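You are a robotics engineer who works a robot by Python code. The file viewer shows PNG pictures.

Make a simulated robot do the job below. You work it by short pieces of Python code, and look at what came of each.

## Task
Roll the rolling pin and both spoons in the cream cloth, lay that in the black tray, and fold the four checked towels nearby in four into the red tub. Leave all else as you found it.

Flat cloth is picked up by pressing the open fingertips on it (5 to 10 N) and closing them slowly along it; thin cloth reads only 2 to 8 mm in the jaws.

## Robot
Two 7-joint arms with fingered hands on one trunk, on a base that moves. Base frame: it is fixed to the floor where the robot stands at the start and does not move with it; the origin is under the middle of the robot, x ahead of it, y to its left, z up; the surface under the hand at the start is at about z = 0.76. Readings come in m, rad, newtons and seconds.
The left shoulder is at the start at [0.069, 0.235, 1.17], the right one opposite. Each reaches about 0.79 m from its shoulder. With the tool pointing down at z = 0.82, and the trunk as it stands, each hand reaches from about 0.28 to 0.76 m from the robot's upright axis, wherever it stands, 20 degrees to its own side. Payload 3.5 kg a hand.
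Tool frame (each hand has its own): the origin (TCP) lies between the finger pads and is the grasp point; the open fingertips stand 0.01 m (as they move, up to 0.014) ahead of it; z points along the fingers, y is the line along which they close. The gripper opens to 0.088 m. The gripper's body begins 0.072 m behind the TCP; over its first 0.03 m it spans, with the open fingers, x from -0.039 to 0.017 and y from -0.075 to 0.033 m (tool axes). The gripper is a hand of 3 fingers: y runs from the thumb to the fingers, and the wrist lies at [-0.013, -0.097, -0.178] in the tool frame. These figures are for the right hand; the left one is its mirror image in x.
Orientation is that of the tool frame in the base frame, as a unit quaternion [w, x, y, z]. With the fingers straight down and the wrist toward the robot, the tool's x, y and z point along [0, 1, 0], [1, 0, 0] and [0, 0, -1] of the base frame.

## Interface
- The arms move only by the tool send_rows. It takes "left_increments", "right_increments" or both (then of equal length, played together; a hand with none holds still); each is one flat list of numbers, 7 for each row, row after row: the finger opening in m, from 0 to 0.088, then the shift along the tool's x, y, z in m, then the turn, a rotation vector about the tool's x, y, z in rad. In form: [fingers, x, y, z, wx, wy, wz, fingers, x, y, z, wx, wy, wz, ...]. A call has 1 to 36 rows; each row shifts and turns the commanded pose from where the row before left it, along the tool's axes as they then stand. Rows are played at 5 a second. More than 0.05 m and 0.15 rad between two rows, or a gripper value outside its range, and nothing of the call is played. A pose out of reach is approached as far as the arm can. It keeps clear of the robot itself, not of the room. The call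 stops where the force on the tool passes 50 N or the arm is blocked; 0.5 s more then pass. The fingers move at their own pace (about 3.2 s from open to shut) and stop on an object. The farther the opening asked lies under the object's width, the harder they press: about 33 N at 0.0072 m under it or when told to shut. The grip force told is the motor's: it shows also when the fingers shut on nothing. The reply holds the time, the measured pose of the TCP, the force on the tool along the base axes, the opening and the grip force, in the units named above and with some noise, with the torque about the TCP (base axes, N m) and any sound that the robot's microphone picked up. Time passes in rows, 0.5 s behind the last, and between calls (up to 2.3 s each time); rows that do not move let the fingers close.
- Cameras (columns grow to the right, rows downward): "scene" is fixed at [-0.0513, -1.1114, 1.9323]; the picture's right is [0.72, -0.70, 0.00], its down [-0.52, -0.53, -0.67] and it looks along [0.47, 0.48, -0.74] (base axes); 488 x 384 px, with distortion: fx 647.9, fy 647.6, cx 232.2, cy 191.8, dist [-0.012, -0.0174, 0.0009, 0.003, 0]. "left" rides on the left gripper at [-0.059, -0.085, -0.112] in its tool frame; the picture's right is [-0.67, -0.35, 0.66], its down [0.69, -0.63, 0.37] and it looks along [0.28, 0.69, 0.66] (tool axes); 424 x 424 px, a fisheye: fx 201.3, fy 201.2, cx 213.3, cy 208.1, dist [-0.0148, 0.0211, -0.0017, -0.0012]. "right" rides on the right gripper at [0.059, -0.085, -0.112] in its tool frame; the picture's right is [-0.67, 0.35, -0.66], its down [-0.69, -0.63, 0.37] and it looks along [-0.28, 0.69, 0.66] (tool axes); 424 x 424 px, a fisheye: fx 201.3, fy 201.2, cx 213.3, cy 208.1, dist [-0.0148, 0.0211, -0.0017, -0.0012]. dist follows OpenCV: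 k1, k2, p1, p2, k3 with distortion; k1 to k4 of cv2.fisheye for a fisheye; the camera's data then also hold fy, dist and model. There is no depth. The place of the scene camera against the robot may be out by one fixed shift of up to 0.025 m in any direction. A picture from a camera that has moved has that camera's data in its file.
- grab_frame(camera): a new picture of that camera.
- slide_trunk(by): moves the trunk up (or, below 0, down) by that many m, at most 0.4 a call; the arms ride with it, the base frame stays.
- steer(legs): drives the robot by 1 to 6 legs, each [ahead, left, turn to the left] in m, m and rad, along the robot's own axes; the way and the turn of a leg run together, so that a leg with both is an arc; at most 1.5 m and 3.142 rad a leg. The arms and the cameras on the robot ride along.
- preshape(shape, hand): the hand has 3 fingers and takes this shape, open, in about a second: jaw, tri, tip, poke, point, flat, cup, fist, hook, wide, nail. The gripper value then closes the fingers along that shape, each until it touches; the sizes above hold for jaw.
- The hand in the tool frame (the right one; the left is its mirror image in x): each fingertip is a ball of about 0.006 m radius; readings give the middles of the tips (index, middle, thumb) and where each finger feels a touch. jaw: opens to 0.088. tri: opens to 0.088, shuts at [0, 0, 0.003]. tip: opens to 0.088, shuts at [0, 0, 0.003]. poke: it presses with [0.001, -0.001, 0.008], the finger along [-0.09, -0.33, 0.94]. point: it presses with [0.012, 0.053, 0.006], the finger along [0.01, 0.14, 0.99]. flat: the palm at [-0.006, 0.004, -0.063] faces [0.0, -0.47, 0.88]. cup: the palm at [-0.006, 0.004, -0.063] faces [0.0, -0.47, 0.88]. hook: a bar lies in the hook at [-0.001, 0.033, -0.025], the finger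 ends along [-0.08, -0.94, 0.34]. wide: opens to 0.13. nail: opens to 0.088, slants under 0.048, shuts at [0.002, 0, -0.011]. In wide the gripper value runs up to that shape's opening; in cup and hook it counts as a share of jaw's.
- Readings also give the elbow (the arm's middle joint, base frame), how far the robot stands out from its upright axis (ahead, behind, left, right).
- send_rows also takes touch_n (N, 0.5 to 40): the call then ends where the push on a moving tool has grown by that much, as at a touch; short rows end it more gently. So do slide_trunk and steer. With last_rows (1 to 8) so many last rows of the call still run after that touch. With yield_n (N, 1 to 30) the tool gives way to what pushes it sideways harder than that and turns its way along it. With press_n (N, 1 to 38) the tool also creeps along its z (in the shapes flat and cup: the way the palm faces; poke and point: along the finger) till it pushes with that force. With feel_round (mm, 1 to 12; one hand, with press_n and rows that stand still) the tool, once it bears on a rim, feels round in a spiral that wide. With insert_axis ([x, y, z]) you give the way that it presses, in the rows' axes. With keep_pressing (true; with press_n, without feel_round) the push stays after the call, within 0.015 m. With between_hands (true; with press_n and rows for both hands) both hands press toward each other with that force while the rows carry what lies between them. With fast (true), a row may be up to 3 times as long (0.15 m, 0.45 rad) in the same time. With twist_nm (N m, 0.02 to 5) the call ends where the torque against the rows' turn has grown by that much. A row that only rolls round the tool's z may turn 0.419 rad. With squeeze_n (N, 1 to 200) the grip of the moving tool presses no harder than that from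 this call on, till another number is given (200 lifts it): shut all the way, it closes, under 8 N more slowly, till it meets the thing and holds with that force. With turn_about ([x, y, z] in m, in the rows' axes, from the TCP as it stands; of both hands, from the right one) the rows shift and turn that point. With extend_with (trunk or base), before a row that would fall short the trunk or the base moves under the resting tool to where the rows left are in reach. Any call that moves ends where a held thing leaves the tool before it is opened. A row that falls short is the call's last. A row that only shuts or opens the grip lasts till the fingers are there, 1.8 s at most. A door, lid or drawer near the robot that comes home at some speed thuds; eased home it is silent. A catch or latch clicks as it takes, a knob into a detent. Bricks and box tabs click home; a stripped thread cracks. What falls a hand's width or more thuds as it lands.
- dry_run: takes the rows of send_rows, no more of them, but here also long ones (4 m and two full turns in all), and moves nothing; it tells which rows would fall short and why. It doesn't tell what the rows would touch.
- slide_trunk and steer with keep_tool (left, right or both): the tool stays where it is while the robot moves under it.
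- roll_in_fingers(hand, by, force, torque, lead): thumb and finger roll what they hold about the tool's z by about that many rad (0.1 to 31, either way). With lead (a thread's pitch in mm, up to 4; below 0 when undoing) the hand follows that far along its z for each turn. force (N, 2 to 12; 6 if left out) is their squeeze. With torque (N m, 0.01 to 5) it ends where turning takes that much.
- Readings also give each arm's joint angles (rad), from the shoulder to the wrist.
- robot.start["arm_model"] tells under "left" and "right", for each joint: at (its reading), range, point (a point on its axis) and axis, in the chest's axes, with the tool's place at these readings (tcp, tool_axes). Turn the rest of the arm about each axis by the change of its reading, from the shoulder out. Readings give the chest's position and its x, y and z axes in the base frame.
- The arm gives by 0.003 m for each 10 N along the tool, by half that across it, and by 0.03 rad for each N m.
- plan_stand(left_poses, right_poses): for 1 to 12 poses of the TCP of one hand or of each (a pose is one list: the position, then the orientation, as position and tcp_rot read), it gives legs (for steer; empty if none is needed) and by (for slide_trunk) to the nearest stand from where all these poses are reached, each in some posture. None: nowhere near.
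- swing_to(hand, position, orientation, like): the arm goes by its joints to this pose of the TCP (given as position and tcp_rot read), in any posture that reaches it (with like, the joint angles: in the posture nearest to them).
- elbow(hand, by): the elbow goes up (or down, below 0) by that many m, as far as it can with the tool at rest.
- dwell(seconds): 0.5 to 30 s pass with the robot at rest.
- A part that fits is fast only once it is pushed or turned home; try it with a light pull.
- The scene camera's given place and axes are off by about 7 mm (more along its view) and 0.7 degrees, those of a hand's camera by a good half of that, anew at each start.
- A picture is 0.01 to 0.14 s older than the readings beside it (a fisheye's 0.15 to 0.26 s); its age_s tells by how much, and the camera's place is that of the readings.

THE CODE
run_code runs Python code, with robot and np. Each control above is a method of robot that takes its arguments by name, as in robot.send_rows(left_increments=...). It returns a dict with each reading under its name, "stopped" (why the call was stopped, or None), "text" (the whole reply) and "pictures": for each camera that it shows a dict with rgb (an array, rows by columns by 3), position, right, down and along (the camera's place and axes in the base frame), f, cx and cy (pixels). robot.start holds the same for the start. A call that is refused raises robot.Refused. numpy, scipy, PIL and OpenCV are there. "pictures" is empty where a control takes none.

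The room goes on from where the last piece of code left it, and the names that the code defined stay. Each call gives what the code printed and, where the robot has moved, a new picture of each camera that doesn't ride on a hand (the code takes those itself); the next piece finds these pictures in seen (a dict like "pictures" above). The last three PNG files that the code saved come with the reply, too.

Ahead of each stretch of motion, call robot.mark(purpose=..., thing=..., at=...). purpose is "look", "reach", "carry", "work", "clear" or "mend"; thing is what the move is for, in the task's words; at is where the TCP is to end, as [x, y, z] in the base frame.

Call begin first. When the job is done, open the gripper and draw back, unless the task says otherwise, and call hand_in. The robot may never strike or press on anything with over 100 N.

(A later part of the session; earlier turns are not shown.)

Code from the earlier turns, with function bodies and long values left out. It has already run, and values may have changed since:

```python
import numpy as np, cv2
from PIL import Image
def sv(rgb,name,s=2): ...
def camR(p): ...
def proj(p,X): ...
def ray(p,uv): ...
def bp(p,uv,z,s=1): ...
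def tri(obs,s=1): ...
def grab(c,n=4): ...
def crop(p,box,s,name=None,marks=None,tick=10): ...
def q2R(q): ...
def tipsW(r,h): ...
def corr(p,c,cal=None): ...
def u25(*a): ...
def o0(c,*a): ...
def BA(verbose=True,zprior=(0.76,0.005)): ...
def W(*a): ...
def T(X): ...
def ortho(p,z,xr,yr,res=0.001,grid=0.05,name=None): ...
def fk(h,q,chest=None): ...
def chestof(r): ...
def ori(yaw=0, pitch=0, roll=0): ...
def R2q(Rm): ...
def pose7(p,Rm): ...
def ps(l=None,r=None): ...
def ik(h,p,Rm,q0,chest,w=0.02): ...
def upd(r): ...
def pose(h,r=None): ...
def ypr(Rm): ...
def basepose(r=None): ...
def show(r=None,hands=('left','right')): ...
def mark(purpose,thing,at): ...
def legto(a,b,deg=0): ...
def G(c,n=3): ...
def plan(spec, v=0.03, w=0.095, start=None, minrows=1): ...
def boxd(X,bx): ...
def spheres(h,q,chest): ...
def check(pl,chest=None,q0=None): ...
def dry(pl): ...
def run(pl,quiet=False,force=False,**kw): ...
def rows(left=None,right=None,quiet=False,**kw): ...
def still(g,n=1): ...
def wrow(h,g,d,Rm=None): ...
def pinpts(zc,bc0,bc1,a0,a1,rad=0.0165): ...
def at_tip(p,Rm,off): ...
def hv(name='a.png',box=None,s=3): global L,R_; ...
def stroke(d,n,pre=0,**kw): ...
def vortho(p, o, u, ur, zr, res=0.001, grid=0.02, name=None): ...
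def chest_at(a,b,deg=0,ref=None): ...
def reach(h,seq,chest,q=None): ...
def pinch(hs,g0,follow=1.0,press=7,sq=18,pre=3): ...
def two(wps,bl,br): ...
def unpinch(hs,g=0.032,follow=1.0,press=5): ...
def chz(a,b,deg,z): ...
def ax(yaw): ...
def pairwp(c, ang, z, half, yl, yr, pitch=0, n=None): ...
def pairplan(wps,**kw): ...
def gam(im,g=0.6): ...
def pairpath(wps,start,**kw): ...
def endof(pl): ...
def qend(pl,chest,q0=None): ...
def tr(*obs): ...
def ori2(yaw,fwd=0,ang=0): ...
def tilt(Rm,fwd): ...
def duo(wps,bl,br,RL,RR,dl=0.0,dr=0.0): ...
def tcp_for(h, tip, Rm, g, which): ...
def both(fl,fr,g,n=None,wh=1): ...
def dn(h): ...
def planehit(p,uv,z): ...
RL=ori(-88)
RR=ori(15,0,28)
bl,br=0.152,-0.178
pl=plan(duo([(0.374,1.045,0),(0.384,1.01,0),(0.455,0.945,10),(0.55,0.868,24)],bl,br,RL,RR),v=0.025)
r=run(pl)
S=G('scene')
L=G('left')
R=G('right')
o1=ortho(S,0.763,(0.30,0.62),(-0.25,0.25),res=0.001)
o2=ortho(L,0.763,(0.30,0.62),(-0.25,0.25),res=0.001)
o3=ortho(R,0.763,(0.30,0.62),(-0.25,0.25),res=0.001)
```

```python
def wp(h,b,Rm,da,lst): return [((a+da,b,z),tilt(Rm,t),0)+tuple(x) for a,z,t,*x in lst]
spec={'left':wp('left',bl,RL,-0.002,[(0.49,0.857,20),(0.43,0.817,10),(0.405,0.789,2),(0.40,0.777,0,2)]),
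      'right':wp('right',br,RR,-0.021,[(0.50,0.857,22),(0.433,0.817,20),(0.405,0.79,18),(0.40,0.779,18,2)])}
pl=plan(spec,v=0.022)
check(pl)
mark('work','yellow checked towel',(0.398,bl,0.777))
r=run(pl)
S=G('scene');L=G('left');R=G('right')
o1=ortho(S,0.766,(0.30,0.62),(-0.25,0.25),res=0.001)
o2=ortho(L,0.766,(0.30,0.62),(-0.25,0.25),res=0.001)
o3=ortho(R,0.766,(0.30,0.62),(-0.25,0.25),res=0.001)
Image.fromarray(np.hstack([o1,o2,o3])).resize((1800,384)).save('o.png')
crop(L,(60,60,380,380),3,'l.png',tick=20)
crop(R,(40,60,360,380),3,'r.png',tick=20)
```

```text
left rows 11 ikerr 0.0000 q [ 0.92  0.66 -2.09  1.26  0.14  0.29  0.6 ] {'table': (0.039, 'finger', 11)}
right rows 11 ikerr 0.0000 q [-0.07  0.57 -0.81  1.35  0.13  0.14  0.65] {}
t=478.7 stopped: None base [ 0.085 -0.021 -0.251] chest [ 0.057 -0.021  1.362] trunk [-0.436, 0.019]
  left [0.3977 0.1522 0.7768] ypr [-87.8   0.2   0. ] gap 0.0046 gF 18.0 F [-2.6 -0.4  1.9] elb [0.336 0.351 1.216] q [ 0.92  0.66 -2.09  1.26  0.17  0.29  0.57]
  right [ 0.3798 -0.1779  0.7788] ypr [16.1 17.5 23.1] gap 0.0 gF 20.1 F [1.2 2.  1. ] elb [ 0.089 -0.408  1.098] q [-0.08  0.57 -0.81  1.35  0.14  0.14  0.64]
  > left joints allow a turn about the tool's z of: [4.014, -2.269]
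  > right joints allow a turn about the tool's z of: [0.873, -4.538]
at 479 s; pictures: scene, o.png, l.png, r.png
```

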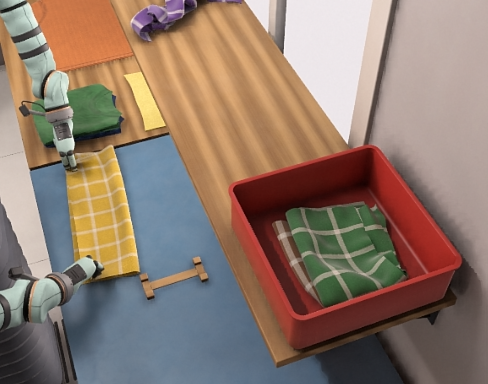

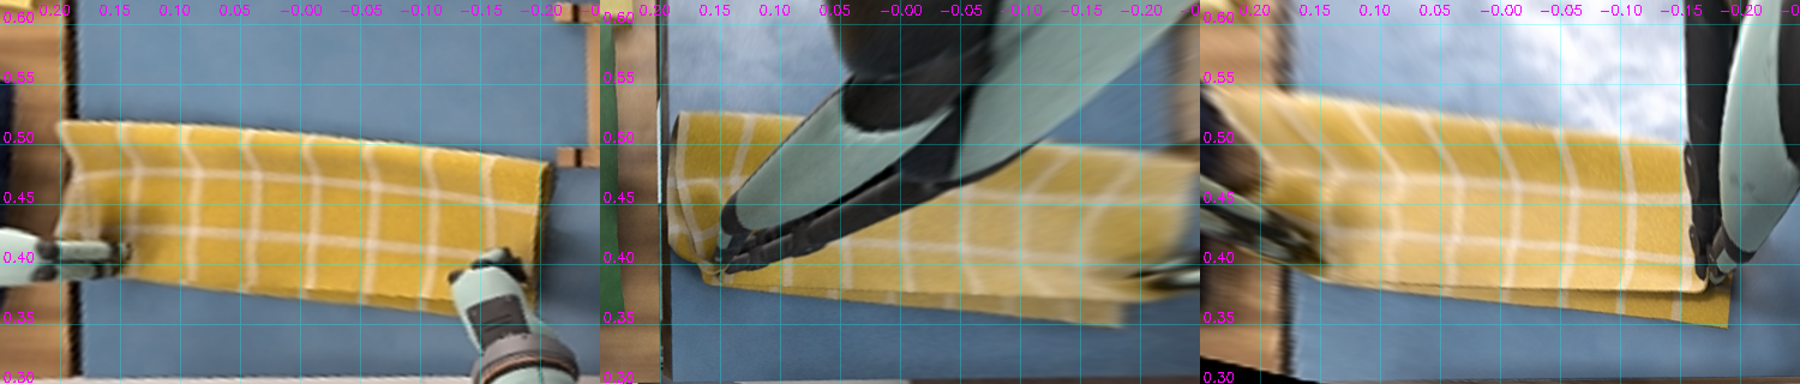

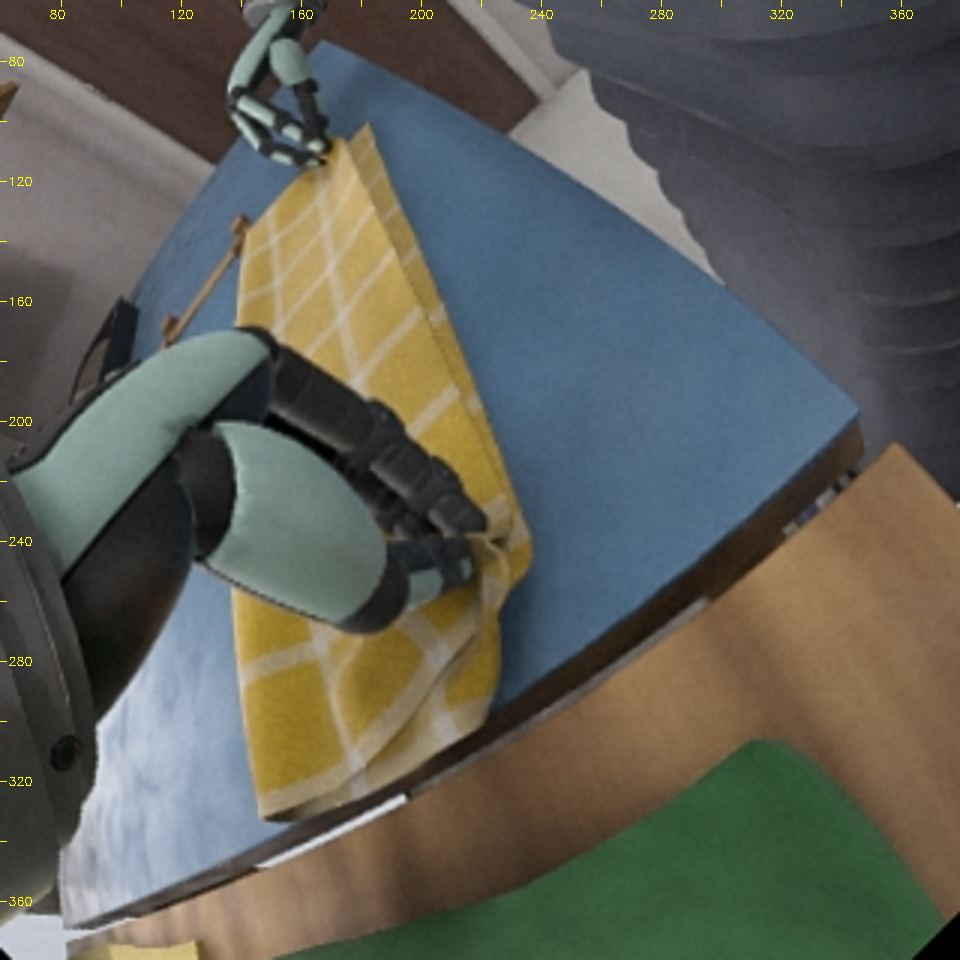

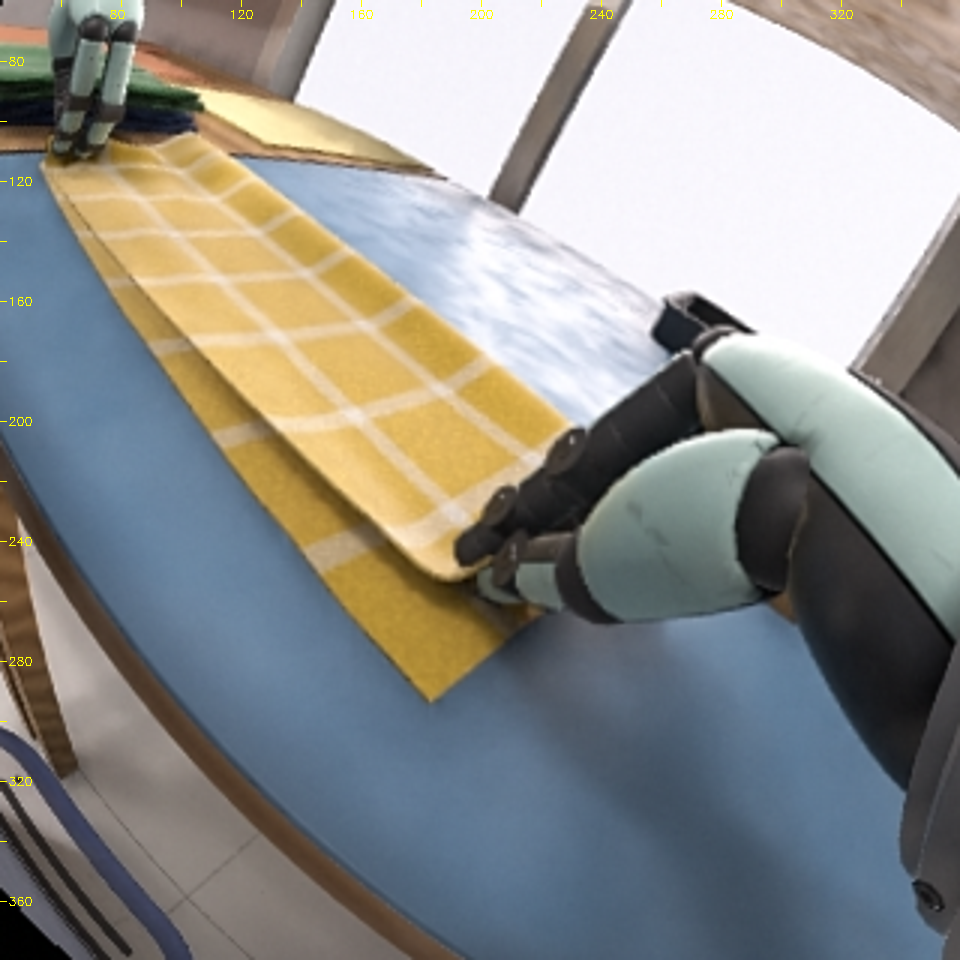

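```python
RRt=tilt(RR,18); yR=RRt[:,1].copy(); yR[2]=0; yR/=np.linalg.norm(yR)
pR=np.array([0.363,br,0.779])
mark('work','yellow checked towel',pR)
pl=plan({'left':[((0.398,bl,0.7735),RL,0,3)],'right':[(pR,RRt,0,3)]})
r=run(pl,quiet=True)
mark('clear','yellow checked towel',(0.398,bl+0.012,0.82))
pl=plan({'left':[((0.398,bl+0.0105,0.7735),RL,0.026,5),((0.398,bl+0.012,0.79),RL,0.03,2),((0.395,bl+0.012,0.825),RL,0.034,2)],
         'right':[(pR-0.016*yR,RRt,0.03,5),(pR-0.022*yR+[0,0,0.016],RRt,0.032,2),(pR-0.015*yR+[0,0,0.055],RRt,0.032,2)]})
pl['left']['rows'][:5,0]=0.026; pl['right']['rows'][:5,0]=0.03
r=run(pl)
S=G('scene');L=G('left');R=G('right')
o1=ortho(S,0.766,(0.30,0.62),(-0.25,0.25),res=0.001)
o2=ortho(L,0.766,(0.30,0.62),(-0.25,0.25),res=0.001)
o3=ortho(R,0.766,(0.30,0.62),(-0.25,0.25),res=0.001)
Image.fromarray(np.hstack([o1,o2,o3])).resize((1800,384)).save('o.png')
crop(L,(100,60,340,340),3.4,'l.png',tick=20)
crop(S,(40,120,220,310),5,'s.png',tick=20)
```

```text
t=482.6 stopped: None base [ 0.085 -0.021 -0.251] chest [ 0.057 -0.021  1.362] trunk [-0.436, 0.019]
  left [0.3966 0.1643 0.8249] ypr [-87.8  -0.3   0.2] gap 0.034 gF 0.0 F [-1.4  1.9 -0.4] elb [0.345 0.378 1.26 ] q [ 1.03  0.8  -2.13  1.49  0.18  0.21  0.61]
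  right [ 0.3495 -0.1824  0.8341] ypr [15.6 17.5 23.1] gap 0.0327 gF 0.1 F [ 0.8  2.  -0.9] elb [ 0.041 -0.434  1.12 ] q [-0.24  0.68 -0.72  1.69  0.19 -0.04  0.66]
  > left joints allow a turn about the tool's z of: [4.014, -2.793]
  > right joints allow a turn about the tool's z of: [1.047, -4.363]
at 483 s; pictures: scene, o.png, l.png, s.png
```

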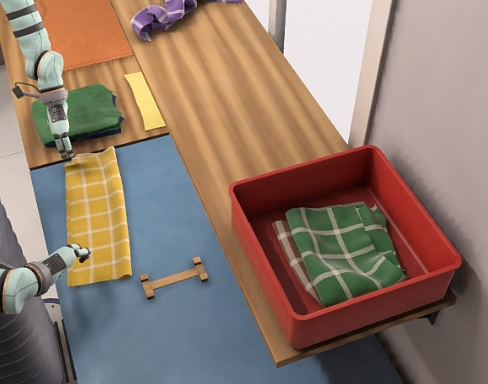

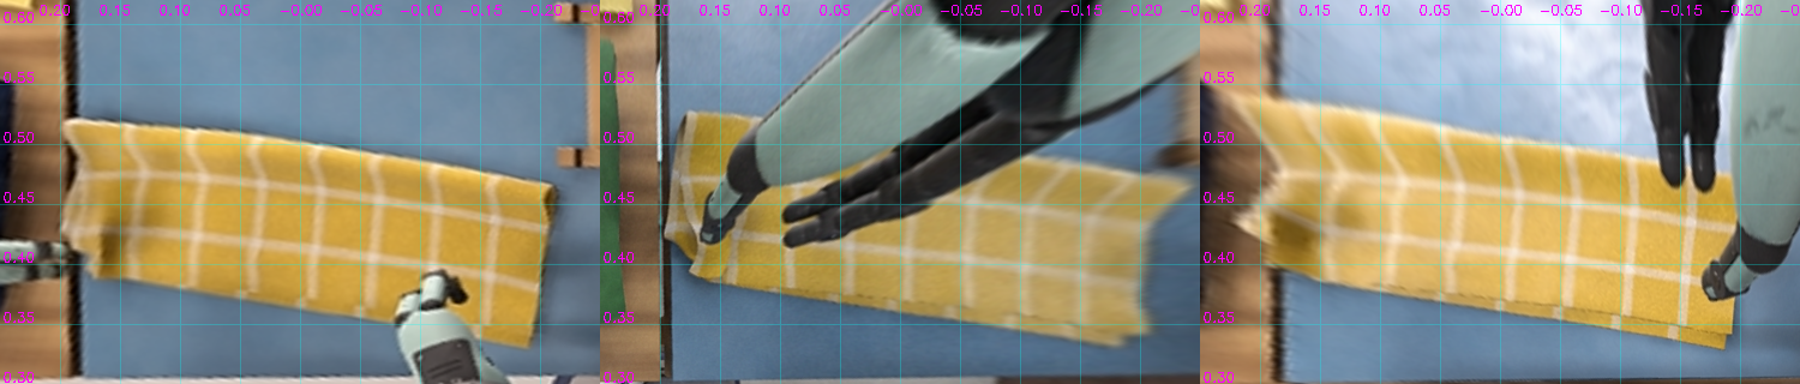

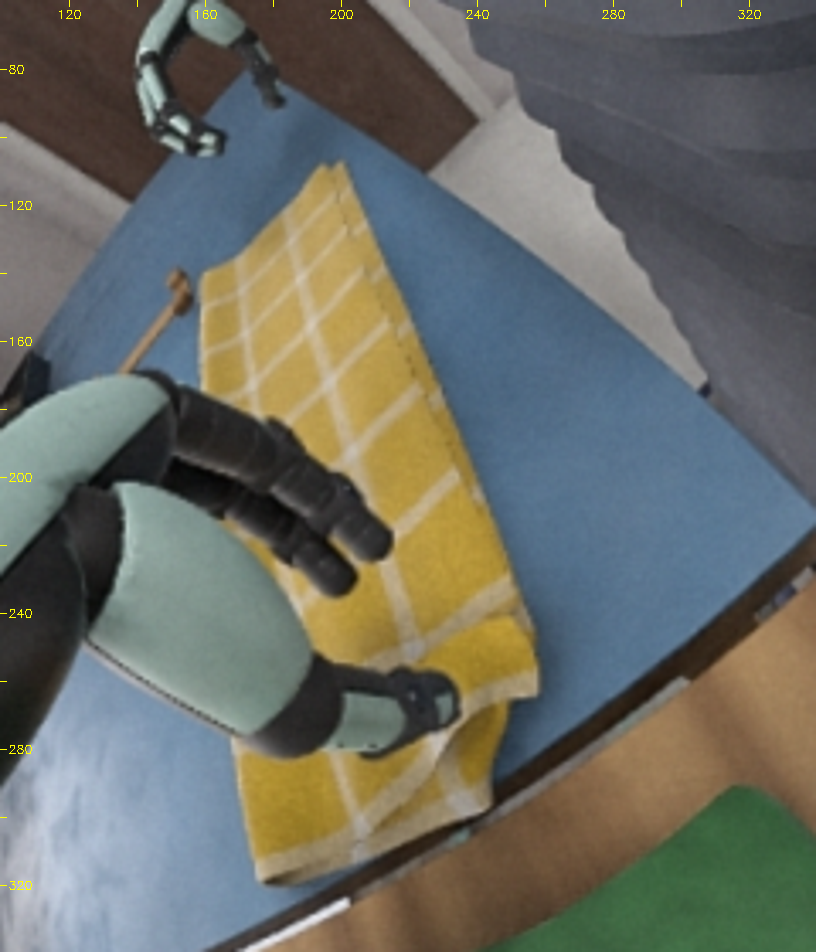

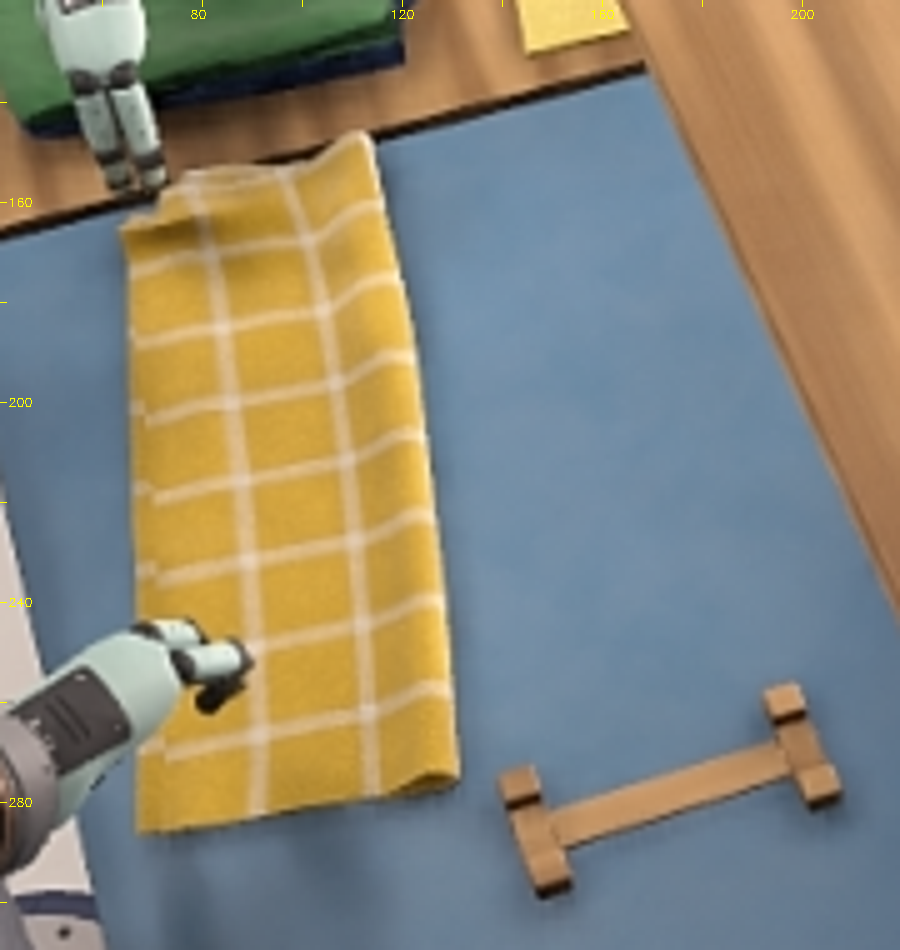

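```python
crop(L,(150,240,270,330),8,'l.png')
crop(S,(55,135,135,195),12,'s.png')
Xc=tr((S,(112.5,146.3)),(L,(175,314)))
print(planehit(L,(178,320),0.762), planehit(L,(244,298),0.762), planehit(L,(258,264),0.768))
print('table edge',[planehit(L,uv,0.76) for uv in [(160,333),(185,321),(250,289),(300,251)]])
```

```text
[0.5157 0.1776 0.7786] [array([-0.6,  1.1]), array([-1.9,  1.6])]
[0.528 0.179 0.762] [0.426 0.197 0.762] [0.393 0.178 0.768]
table edge [array([0.577, 0.183, 0.76 ]), array([0.518, 0.184, 0.76 ]), array([0.416, 0.191, 0.76 ]), array([0.354, 0.19 , 0.76 ])]
at 483 s; pictures: l.png, s.png
```

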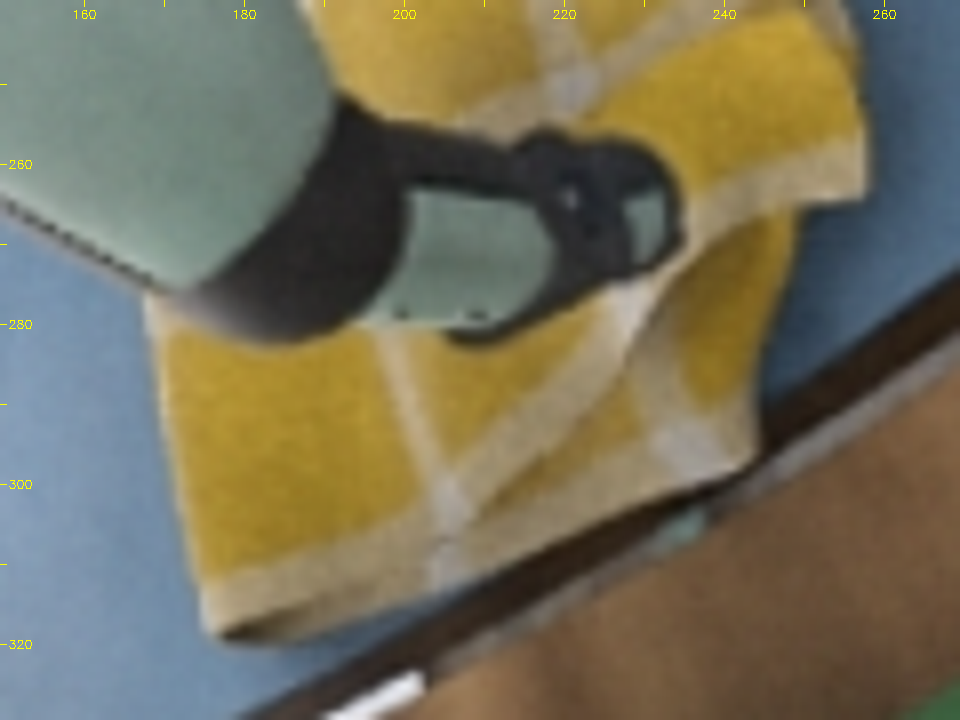

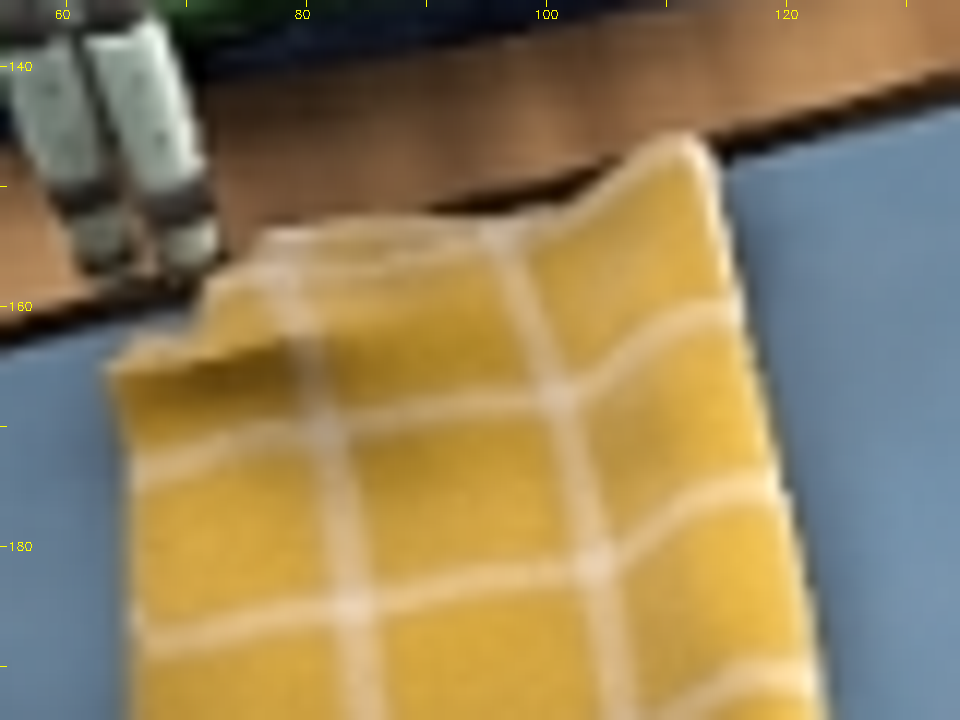

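```python
RS=ori(30)
PS=tcp_for('right',(0.541,0.166,0.7665),RS,0.034,1); print(PS)
for zc in (1.26,1.22,1.18):
    ch=chz(0.085,-0.021,0,zc); print(zc)
    reach('right',[(PS,RS),((0.50,0.12,0.85),ori(85)),((0.49,0.0,0.90),ori(90)),((0.45,-0.18,0.78),ori(110))],ch)
    reach('left',[((0.38,0.29,0.9),ori(-90)),((0.40,0.16,0.772),ori(-95)),((0.38,0.0,0.9),ori(-95)),((0.35,-0.17,0.78),ori(-95))],ch)
```

```text
[0.5199 0.1561 0.7695]
1.26
right [0.52  0.156 0.77 ] [30. -0.  0.] err 0.000 0.00 q [ 0.89 -0.31 -1.19  0.52  0.47 -0.76  1.04] elb [ 0.3  -0.11  1.08] wr [0.44 0.1  0.95]
right [0.5  0.12 0.85] [85. -0.  0.] err 0.000 0.00 q [ 0.86  0.01 -0.96  1.02  1.37 -1.1  -0.32] elb [ 0.33 -0.2   1.07] wr [0.5  0.02 1.03]
right [0.49 0.   0.9 ] [90. -0.  0.] err 0.000 0.00 q [ 0.78  0.41 -0.93  1.52  1.59 -1.3  -0.27] elb [ 0.33 -0.33  1.08] wr [ 0.5  -0.1   1.08]
right [ 0.45 -0.18  0.78] [110.  -0.   0.] err 0.000 0.00 q [ 0.48  0.6  -0.79  1.34  1.88 -1.47 -1.1 ] elb [ 0.26 -0.4   1.04] wr [ 0.49 -0.27  0.96]
left [0.38 0.29 0.9 ] [-90.  -0.   0.] err 0.000 0.00 q [ 0.18  1.33 -0.63  1.92  2.15 -1.15 -1.  ] elb [0.15 0.51 1.18] wr [0.39 0.39 1.08]
left [0.4   0.16  0.772] [-95.  -0.   0.] err 0.000 0.00 q [ 0.33  0.81 -0.88  1.62  1.74 -1.1  -0.93] elb [0.21 0.42 1.06] wr [0.42 0.26 0.95]
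left [0.38 0.   0.9 ] [-95.  -0.   0.] err 0.000 0.00 q [ 0.58  0.61 -0.97  1.98  1.49 -1.34 -0.12] elb [0.28 0.36 1.06] wr [0.4  0.1  1.08]
left [ 0.35 -0.17  0.78] [-95.  -0.   0.] err 0.000 0.00 q [ 0.56  0.03 -1.17  1.31  1.12 -1.05 -0.26] elb [0.27 0.19 1.01] wr [ 0.37 -0.07  0.96]
1.22
right [0.52  0.156 0.77 ] [30. -0.  0.] err 0.000 0.00 q [ 0.84 -0.21 -1.09  0.82  0.48 -1.    1.06] elb [ 0.3  -0.14  1.03] wr [0.44 0.1  0.95]
right [0.5  0.12 0.85] [85. -0.  0.] err 0.000 0.00 q [ 0.86  0.02 -0.88  1.15  1.35 -1.25 -0.2 ] elb [ 0.34 -0.21  1.03] wr [0.5  0.02 1.03]
right [0.49 0.   0.9 ] [90. -0.  0.] err 0.000 0.00 q [ 0.78  0.4  -0.83  1.6   1.62 -1.45 -0.16] elb [ 0.33 -0.33  1.04] wr [ 0.5  -0.1   1.08]
right [ 0.45 -0.18  0.78] [110.  -0.   0.] err 0.000 0.00 q [ 0.45  0.62 -0.68  1.47  1.89 -1.61 -0.95] elb [ 0.25 -0.41  1.01] wr [ 0.49 -0.27  0.96]
left [0.38 0.29 0.9 ] [-90.  -0.   0.] err 0.000 0.00 q [ 0.2   1.43 -0.59  2.    2.23 -1.16 -0.95] elb [0.15 0.51 1.17] wr [0.39 0.39 1.08]
left [0.4   0.16  0.772] [-95.  -0.   0.] err 0.000 0.00 q [ 0.36  0.88 -0.86  1.75  1.76 -1.14 -0.82] elb [0.21 0.43 1.04] wr [0.42 0.26 0.95]
left [0.38 0.   0.9 ] [-95.  -0.   0.] err 0.000 0.00 q [ 0.67  0.66 -0.97  2.06  1.56 -1.37 -0.01] elb [0.3  0.36 1.04] wr [0.4  0.1  1.08]
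left [ 0.35 -0.17  0.78] [-95.  -0.   0.] err 0.000 0.00 q [ 0.63  0.08 -1.19  1.45  1.15 -1.13 -0.1 ] elb [0.29 0.2  0.98] wr [ 0.37 -0.07  0.96]
1.18
right [0.52  0.156 0.77 ] [30. -0.  0.] err 0.000 0.00 q [ 0.84 -0.16 -1.04  1.    0.55 -1.18  1.1 ] elb [ 0.31 -0.16  0.99] wr [0.44 0.1  0.95]
right [0.5  0.12 0.85] [85. -0.  0.] err 0.000 0.00 q [ 0.88  0.04 -0.83  1.25  1.37 -1.38 -0.09] elb [ 0.34 -0.21  1.  ] wr [0.5  0.02 1.03]
right [0.49 0.   0.9 ] [90. -0.  0.] err 0.000 0.00 q [ 0.82  0.4  -0.76  1.66  1.68 -1.57 -0.06] elb [ 0.34 -0.32  1.01] wr [ 0.5  -0.1   1.08]
right [ 0.45 -0.18  0.78] [110.  -0.   0.] err 0.000 0.00 q [ 0.45  0.64 -0.61  1.59  1.94 -1.73 -0.81] elb [ 0.25 -0.42  0.97] wr [ 0.49 -0.27  0.96]
left [0.38 0.29 0.9 ] [-90.  -0.   0.] err 0.000 0.00 q [ 0.23  1.52 -0.55  2.06  2.33 -1.17 -0.92] elb [0.15 0.52 1.16] wr [0.39 0.39 1.08]
left [0.4   0.16  0.772] [-95.  -0.   0.] err 0.000 0.00 q [ 0.39  0.96 -0.85  1.87  1.8  -1.17 -0.71] elb [0.22 0.45 1.02] wr [0.42 0.26 0.95]
left [0.38 0.   0.9 ] [-95.  -0.   0.] err 0.000 0.00 q [ 0.78  0.7  -0.97  2.13  1.64 -1.38  0.09] elb [0.32 0.37 1.03] wr [0.4  0.1  1.08]
left [ 0.35 -0.17  0.78] [-95.  -0.   0.] err 0.000 0.00 q [ 0.72  0.12 -1.21  1.57  1.21 -1.2   0.04] elb [0.31 0.21 0.96] wr [ 0.37 -0.07  0.96]
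at 483 s; pictures: none, as the robot has not moved
```

```python
pl=plan({'right':[((0.40,-0.08,0.90),ori(20,8,12),0.034),((0.515,0.145,0.945),RS,0.034)],
         'left':[((0.39,0.22,0.91),ori(-90),0.04),((0.38,0.29,1.005),ori(-92),0.05)]},v=0.04)
check(pl)
mark('reach','folded end of the yellow checked towel',(0.515,0.145,0.825))
r=run(pl,quiet=True)
r=upd(robot.slide_trunk(by=-0.12)); show(r)
S=G('scene');L=G('left');R=G('right')
o2=ortho(L,0.765,(0.36,0.60),(0.02,0.26),res=0.0004)
o3=ortho(R,0.765,(0.36,0.60),(0.02,0.26),res=0.0004)
Image.fromarray(np.hstack([o2,o3])).save('o.png')
crop(R,(60,140,300,380),4,'r.png',tick=20)
```

```text
right rows 10 ikerr 0.0000 q [ 0.62 -0.27 -0.75  1.05  0.3  -1.22  0.84] {}
left rows 10 ikerr 0.0000 q [ 1.6   1.34 -2.52  1.92 -0.21  0.52  0.74] {}
t=487.8 stopped: None base [ 0.085 -0.021 -0.251] chest [ 0.074 -0.019  1.241] trunk [-0.316, 0.139]
  left [0.3802 0.2894 0.8858] ypr [-92.1   0.3  -0.3] gap 0.0489 gF 0.1 F [ 0.2  1.5 -0.5] elb [0.273 0.476 1.309] q [ 1.56  1.47 -2.39  2.   -0.49  0.52  0.96]
  right [0.5144 0.1441 0.827 ] ypr [30.1  0.   0.2] gap 0.034 gF 0.2 F [ 2.7  2.4 -0.4] elb [ 0.363 -0.188  1.072] q [ 1.04 -0.01 -1.35  1.19  0.72 -1.2   1.41]
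at 488 s; pictures: scene, o.png, r.png
```

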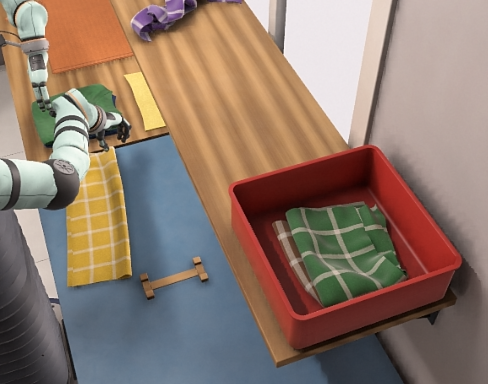

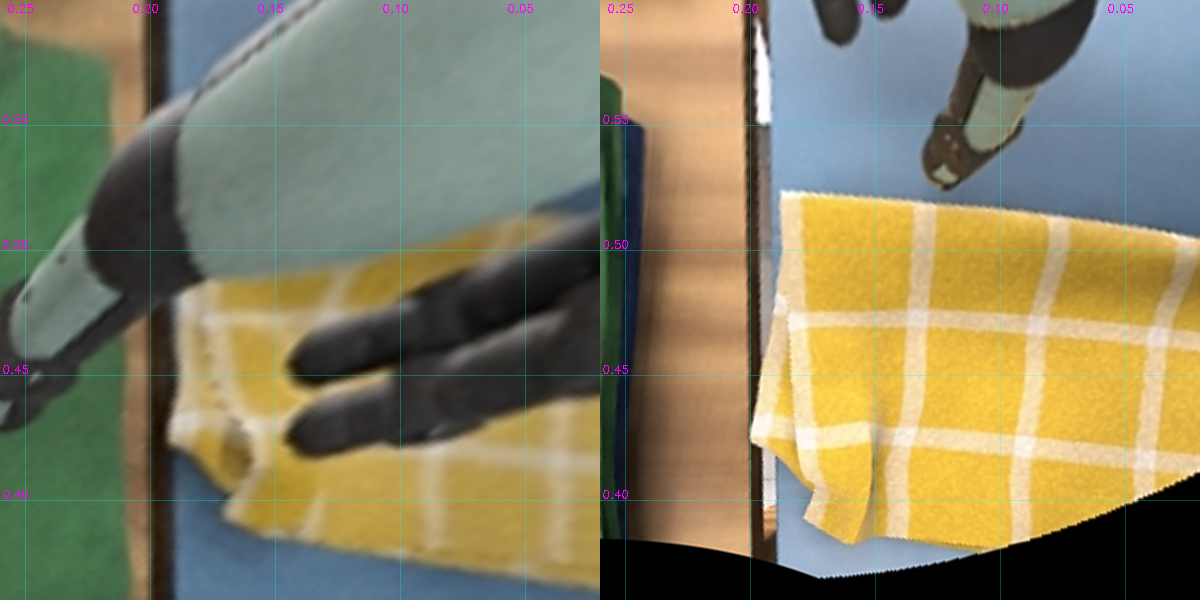

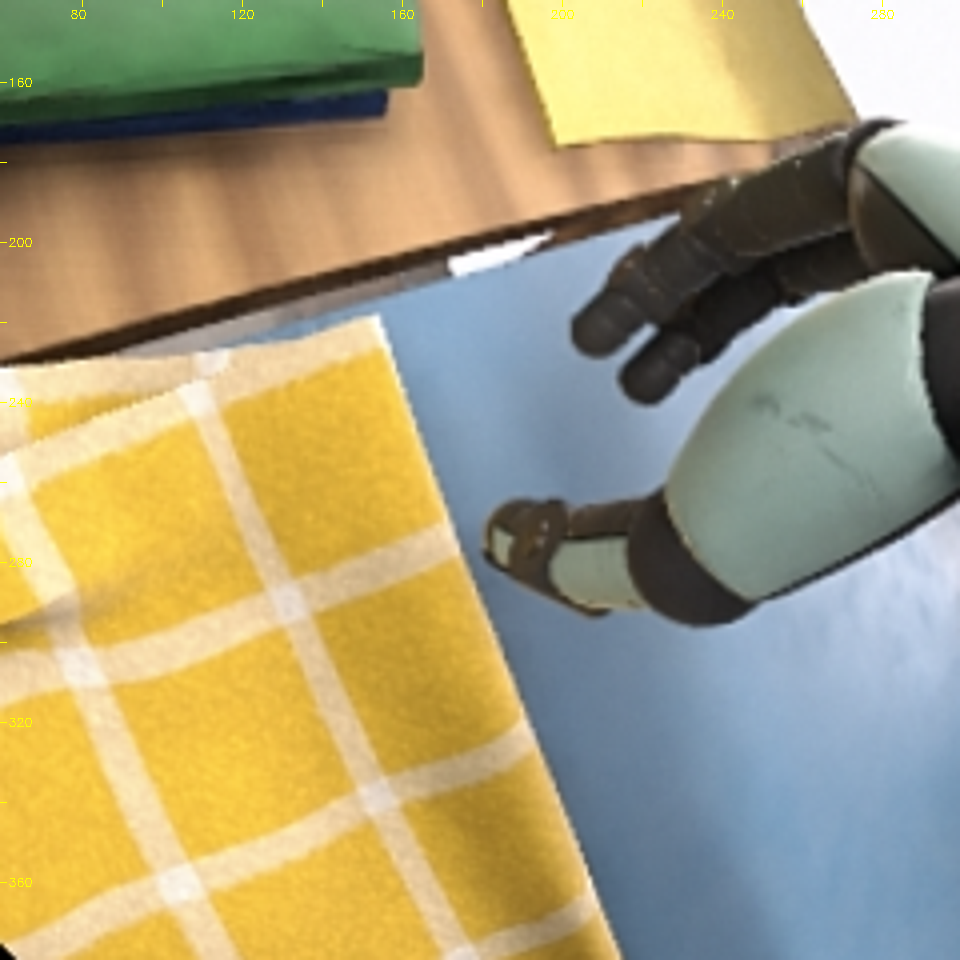

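```python
PS=tcp_for('right',(0.537,0.173,0.7665),RS,0.034,1); print(PS)
mark('reach','folded end of the yellow checked towel',(PS[0],PS[1],0.771))
pl=plan({'right':[((PS[0],PS[1],0.795),RS,0.034),((PS[0],PS[1],0.774),RS,0.034,3)]},v=0.02)
r=run(pl,quiet=True)
r=pinch(['right'],0.034,follow=-0.8,press=6,sq=20)
S=G('scene');L=G('left');R=G('right')
crop(R,(80,160,280,340),5,'r.png',tick=20)
crop(S,(55,105,155,195),9,'s.png')
```

```text
[0.5159 0.1631 0.7695]
t=492.1 stopped: None base [ 0.085 -0.021 -0.251] chest [ 0.073 -0.019  1.24 ] trunk [-0.316, 0.139]
  right [0.5054 0.1577 0.7718] ypr [30.1 -0.2  0.3] gap 0.0 gF 20.4 F [1.1 0.6 5.9] elb [ 0.349 -0.153  1.071] q [ 1.06 -0.13 -1.53  0.92  0.68 -0.97  1.45]
  > left_mean force: [0.23, 2.77, -0.03]
  > right_mean force: [2.66, 0.82, 7.34]
  > right joints allow a turn about the tool's z of: [0.349, -0.524]
at 492 s; pictures: scene, r.png, s.png
```

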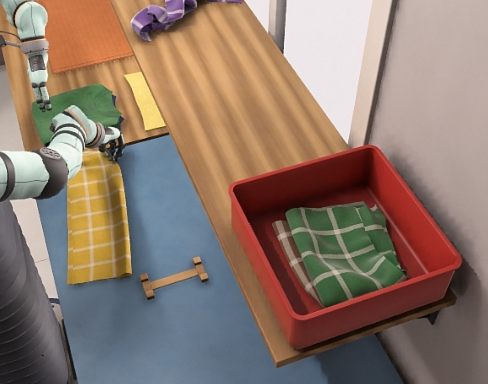

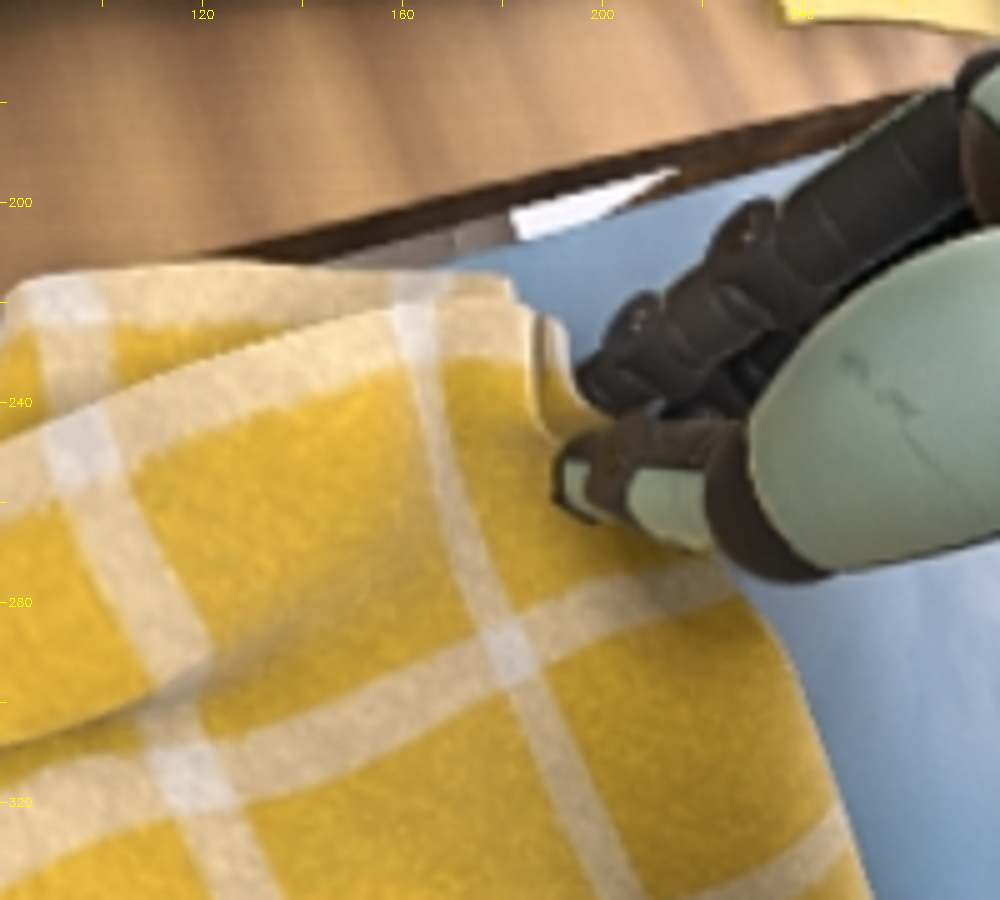

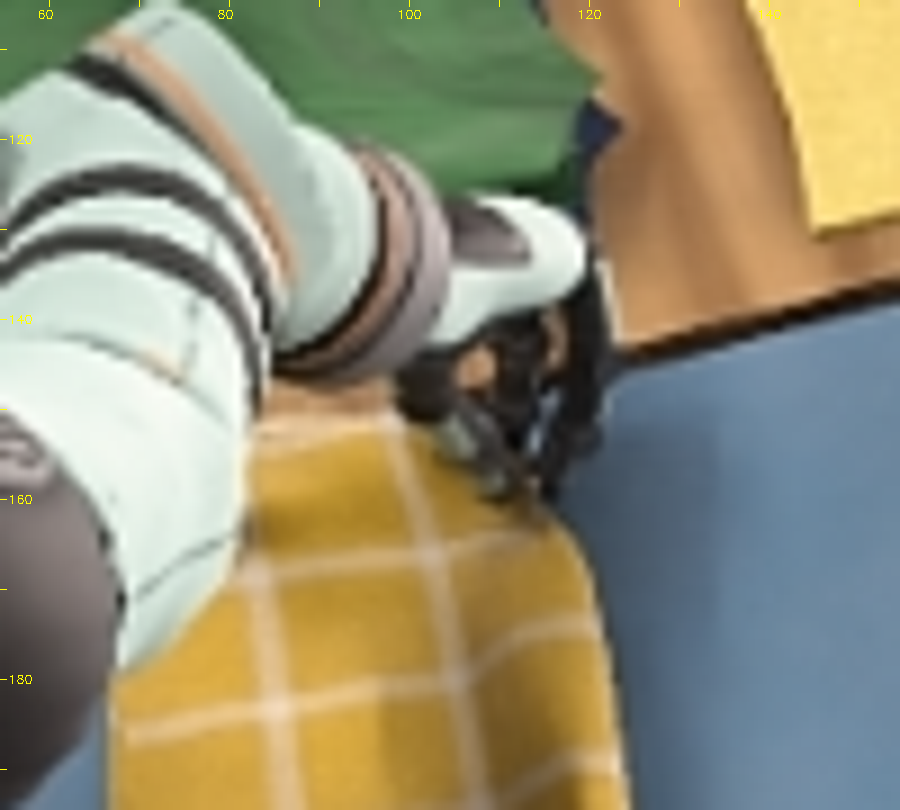

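```python
mark('work','yellow checked towel',(0.495,0.11,0.875))
pl=plan({'right':[((0.506,0.152,0.80),ori(40),0),((0.497,0.11,0.875),ori(72),0)],
         'left':[((0.38,0.28,0.885),ori(-92),0.05),((0.385,0.245,0.875),ori(-95),0.05)]},v=0.02)
check(pl)
r=run(pl)
S=G('scene');L=G('left');R=G('right')
crop(R,(0,100,300,400),3.3,'r.png',tick=20)
crop(L,(100,80,360,340),3.8,'l.png',tick=20)
crop(S,(40,105,155,220),8,'s.png')
```

```text
right rows 8 ikerr 0.0000 q [ 1.35  0.29 -1.62  1.41  1.3  -0.65  0.5 ] {'table': (0.034, 'finger', 0)}
left rows 8 ikerr 0.0000 q [ 1.55  1.32 -2.36  2.02 -0.45  0.39  1.04] {}
t=494.7 stopped: None base [ 0.085 -0.021 -0.251] chest [ 0.074 -0.019  1.241] trunk [-0.316, 0.139]
  right [0.4969 0.1097 0.8728] ypr [71.8 -0.2 -0.1] gap 0.0 gF 20.2 F [ 1.2  0.9 -0.8] elb [ 0.42  -0.244  1.17 ] q [ 1.37  0.28 -1.64  1.42  1.28 -0.64  0.55]
  left [0.3854 0.2454 0.8751] ypr [-95.    0.2  -0.3] gap 0.0489 gF 0.1 F [ 0.1  1.8 -0.9] elb [0.301 0.463 1.293] q [ 1.49  1.36 -2.28  2.02 -0.59  0.42  1.14]
  > left joints allow a turn about the tool's z of: [3.665, -2.269]
  > right joints allow a turn about the tool's z of: [1.92, 0.0]
at 495 s; pictures: scene, r.png, l.png, s.png
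```

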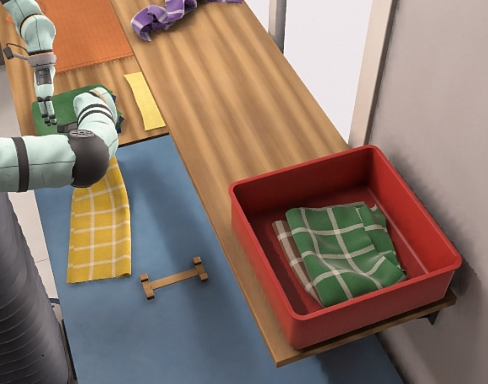

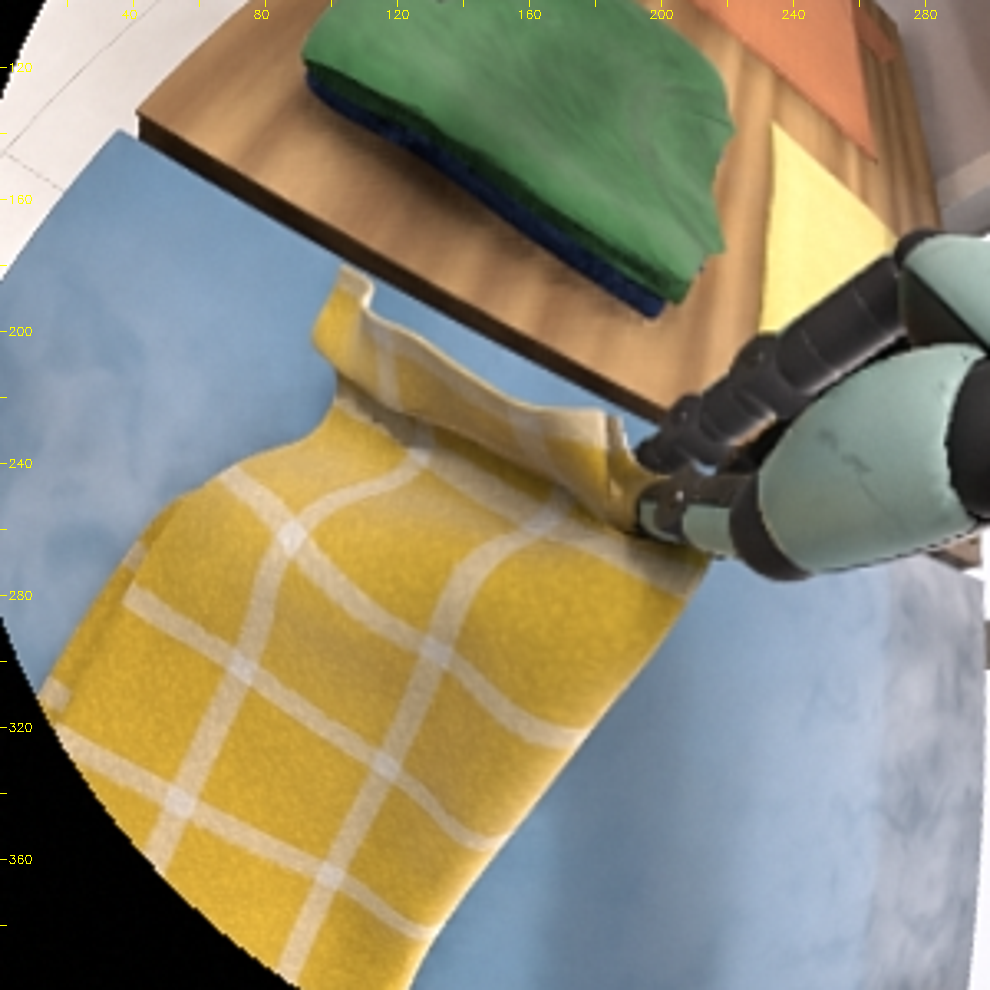

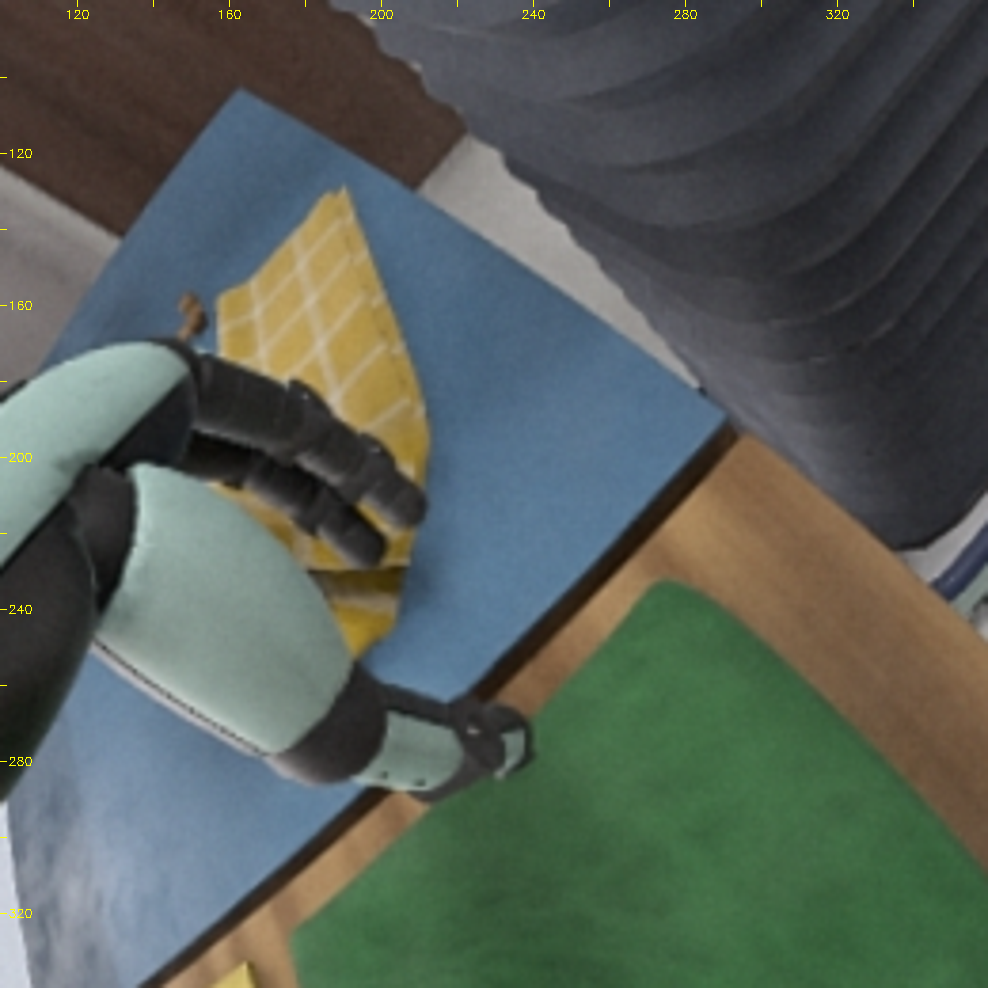

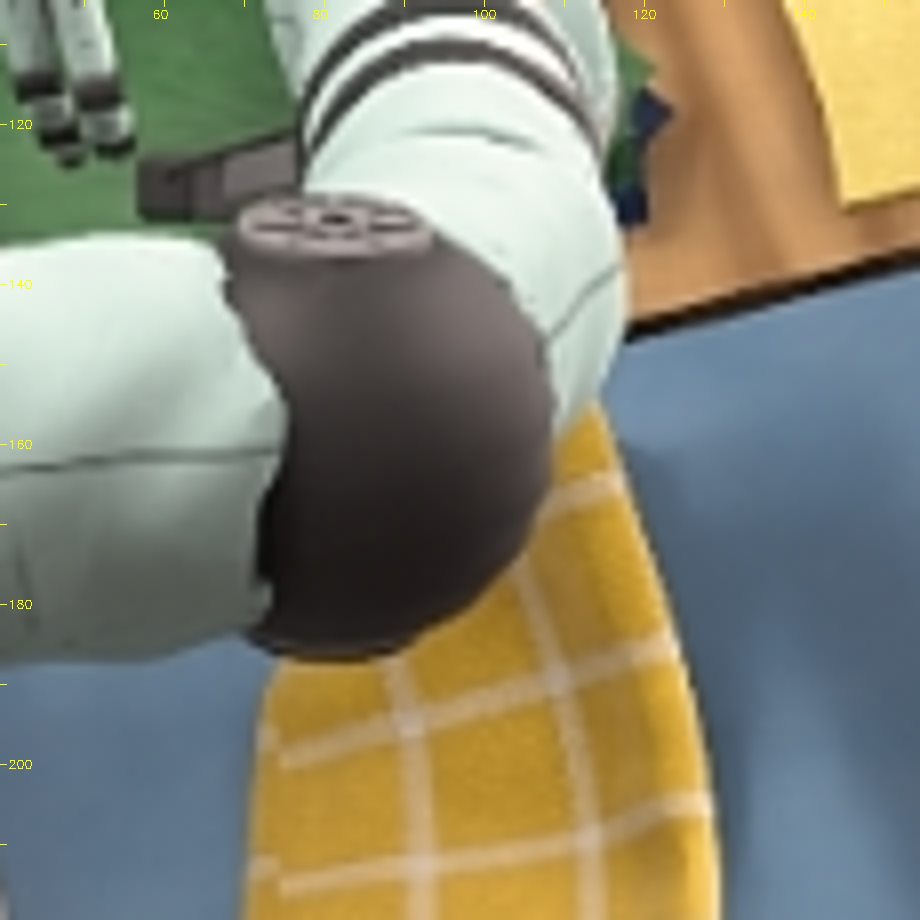

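```python
crop(gam_:=dict(R,rgb=R['rgb']),(80,165,200,260),8,'r.png')
crop(dict(L,rgb=gam(L['rgb'],0.7)),(165,190,230,265),12,'l.png')
tr((R,(104,180)),(L,(207,228)))
tr((R,(96,204)),(L,(207,228)))
tr((R,(104,180)),(L,(192,252)))
tr((R,(104,180)),(L,(204,245)))
for z in (0.76,0.78,0.8,0.82): print(z,planehit(R,(104,180),z),np.round(proj(L,W(planehit(R,(104,180),z)))),planehit(R,(96,204),z),np.round(proj(L,W(planehit(R,(96,204),z)))))
```

```text
[0.4138 0.1623 0.8053] [array([1.3, 0.2]), array([ 0.6, -0.8])]
[0.4198 0.1444 0.7875] [array([3.3, 0.5]), array([ 1.4, -2. ])]
[0.4304 0.171  0.8081] [array([19.3,  0.4]), array([  8.6, -12.5])]
[0.423  0.1714 0.7987] [array([10.8,  1. ]), array([ 5. , -7.2])]
0.76 [0.411 0.19  0.76 ] [238. 248.] [0.416 0.156 0.76 ] [225. 235.]
0.78 [0.412 0.177 0.78 ] [225. 239.] [0.416 0.147 0.78 ] [214. 227.]
0.8 [0.412 0.165 0.8  ] [212. 229.] [0.417 0.137 0.8  ] [202. 219.]
0.82 [0.413 0.153 0.82 ] [198. 219.] [0.417 0.128 0.82 ] [190. 210.]
at 495 s; pictures: r.png, l.png
```

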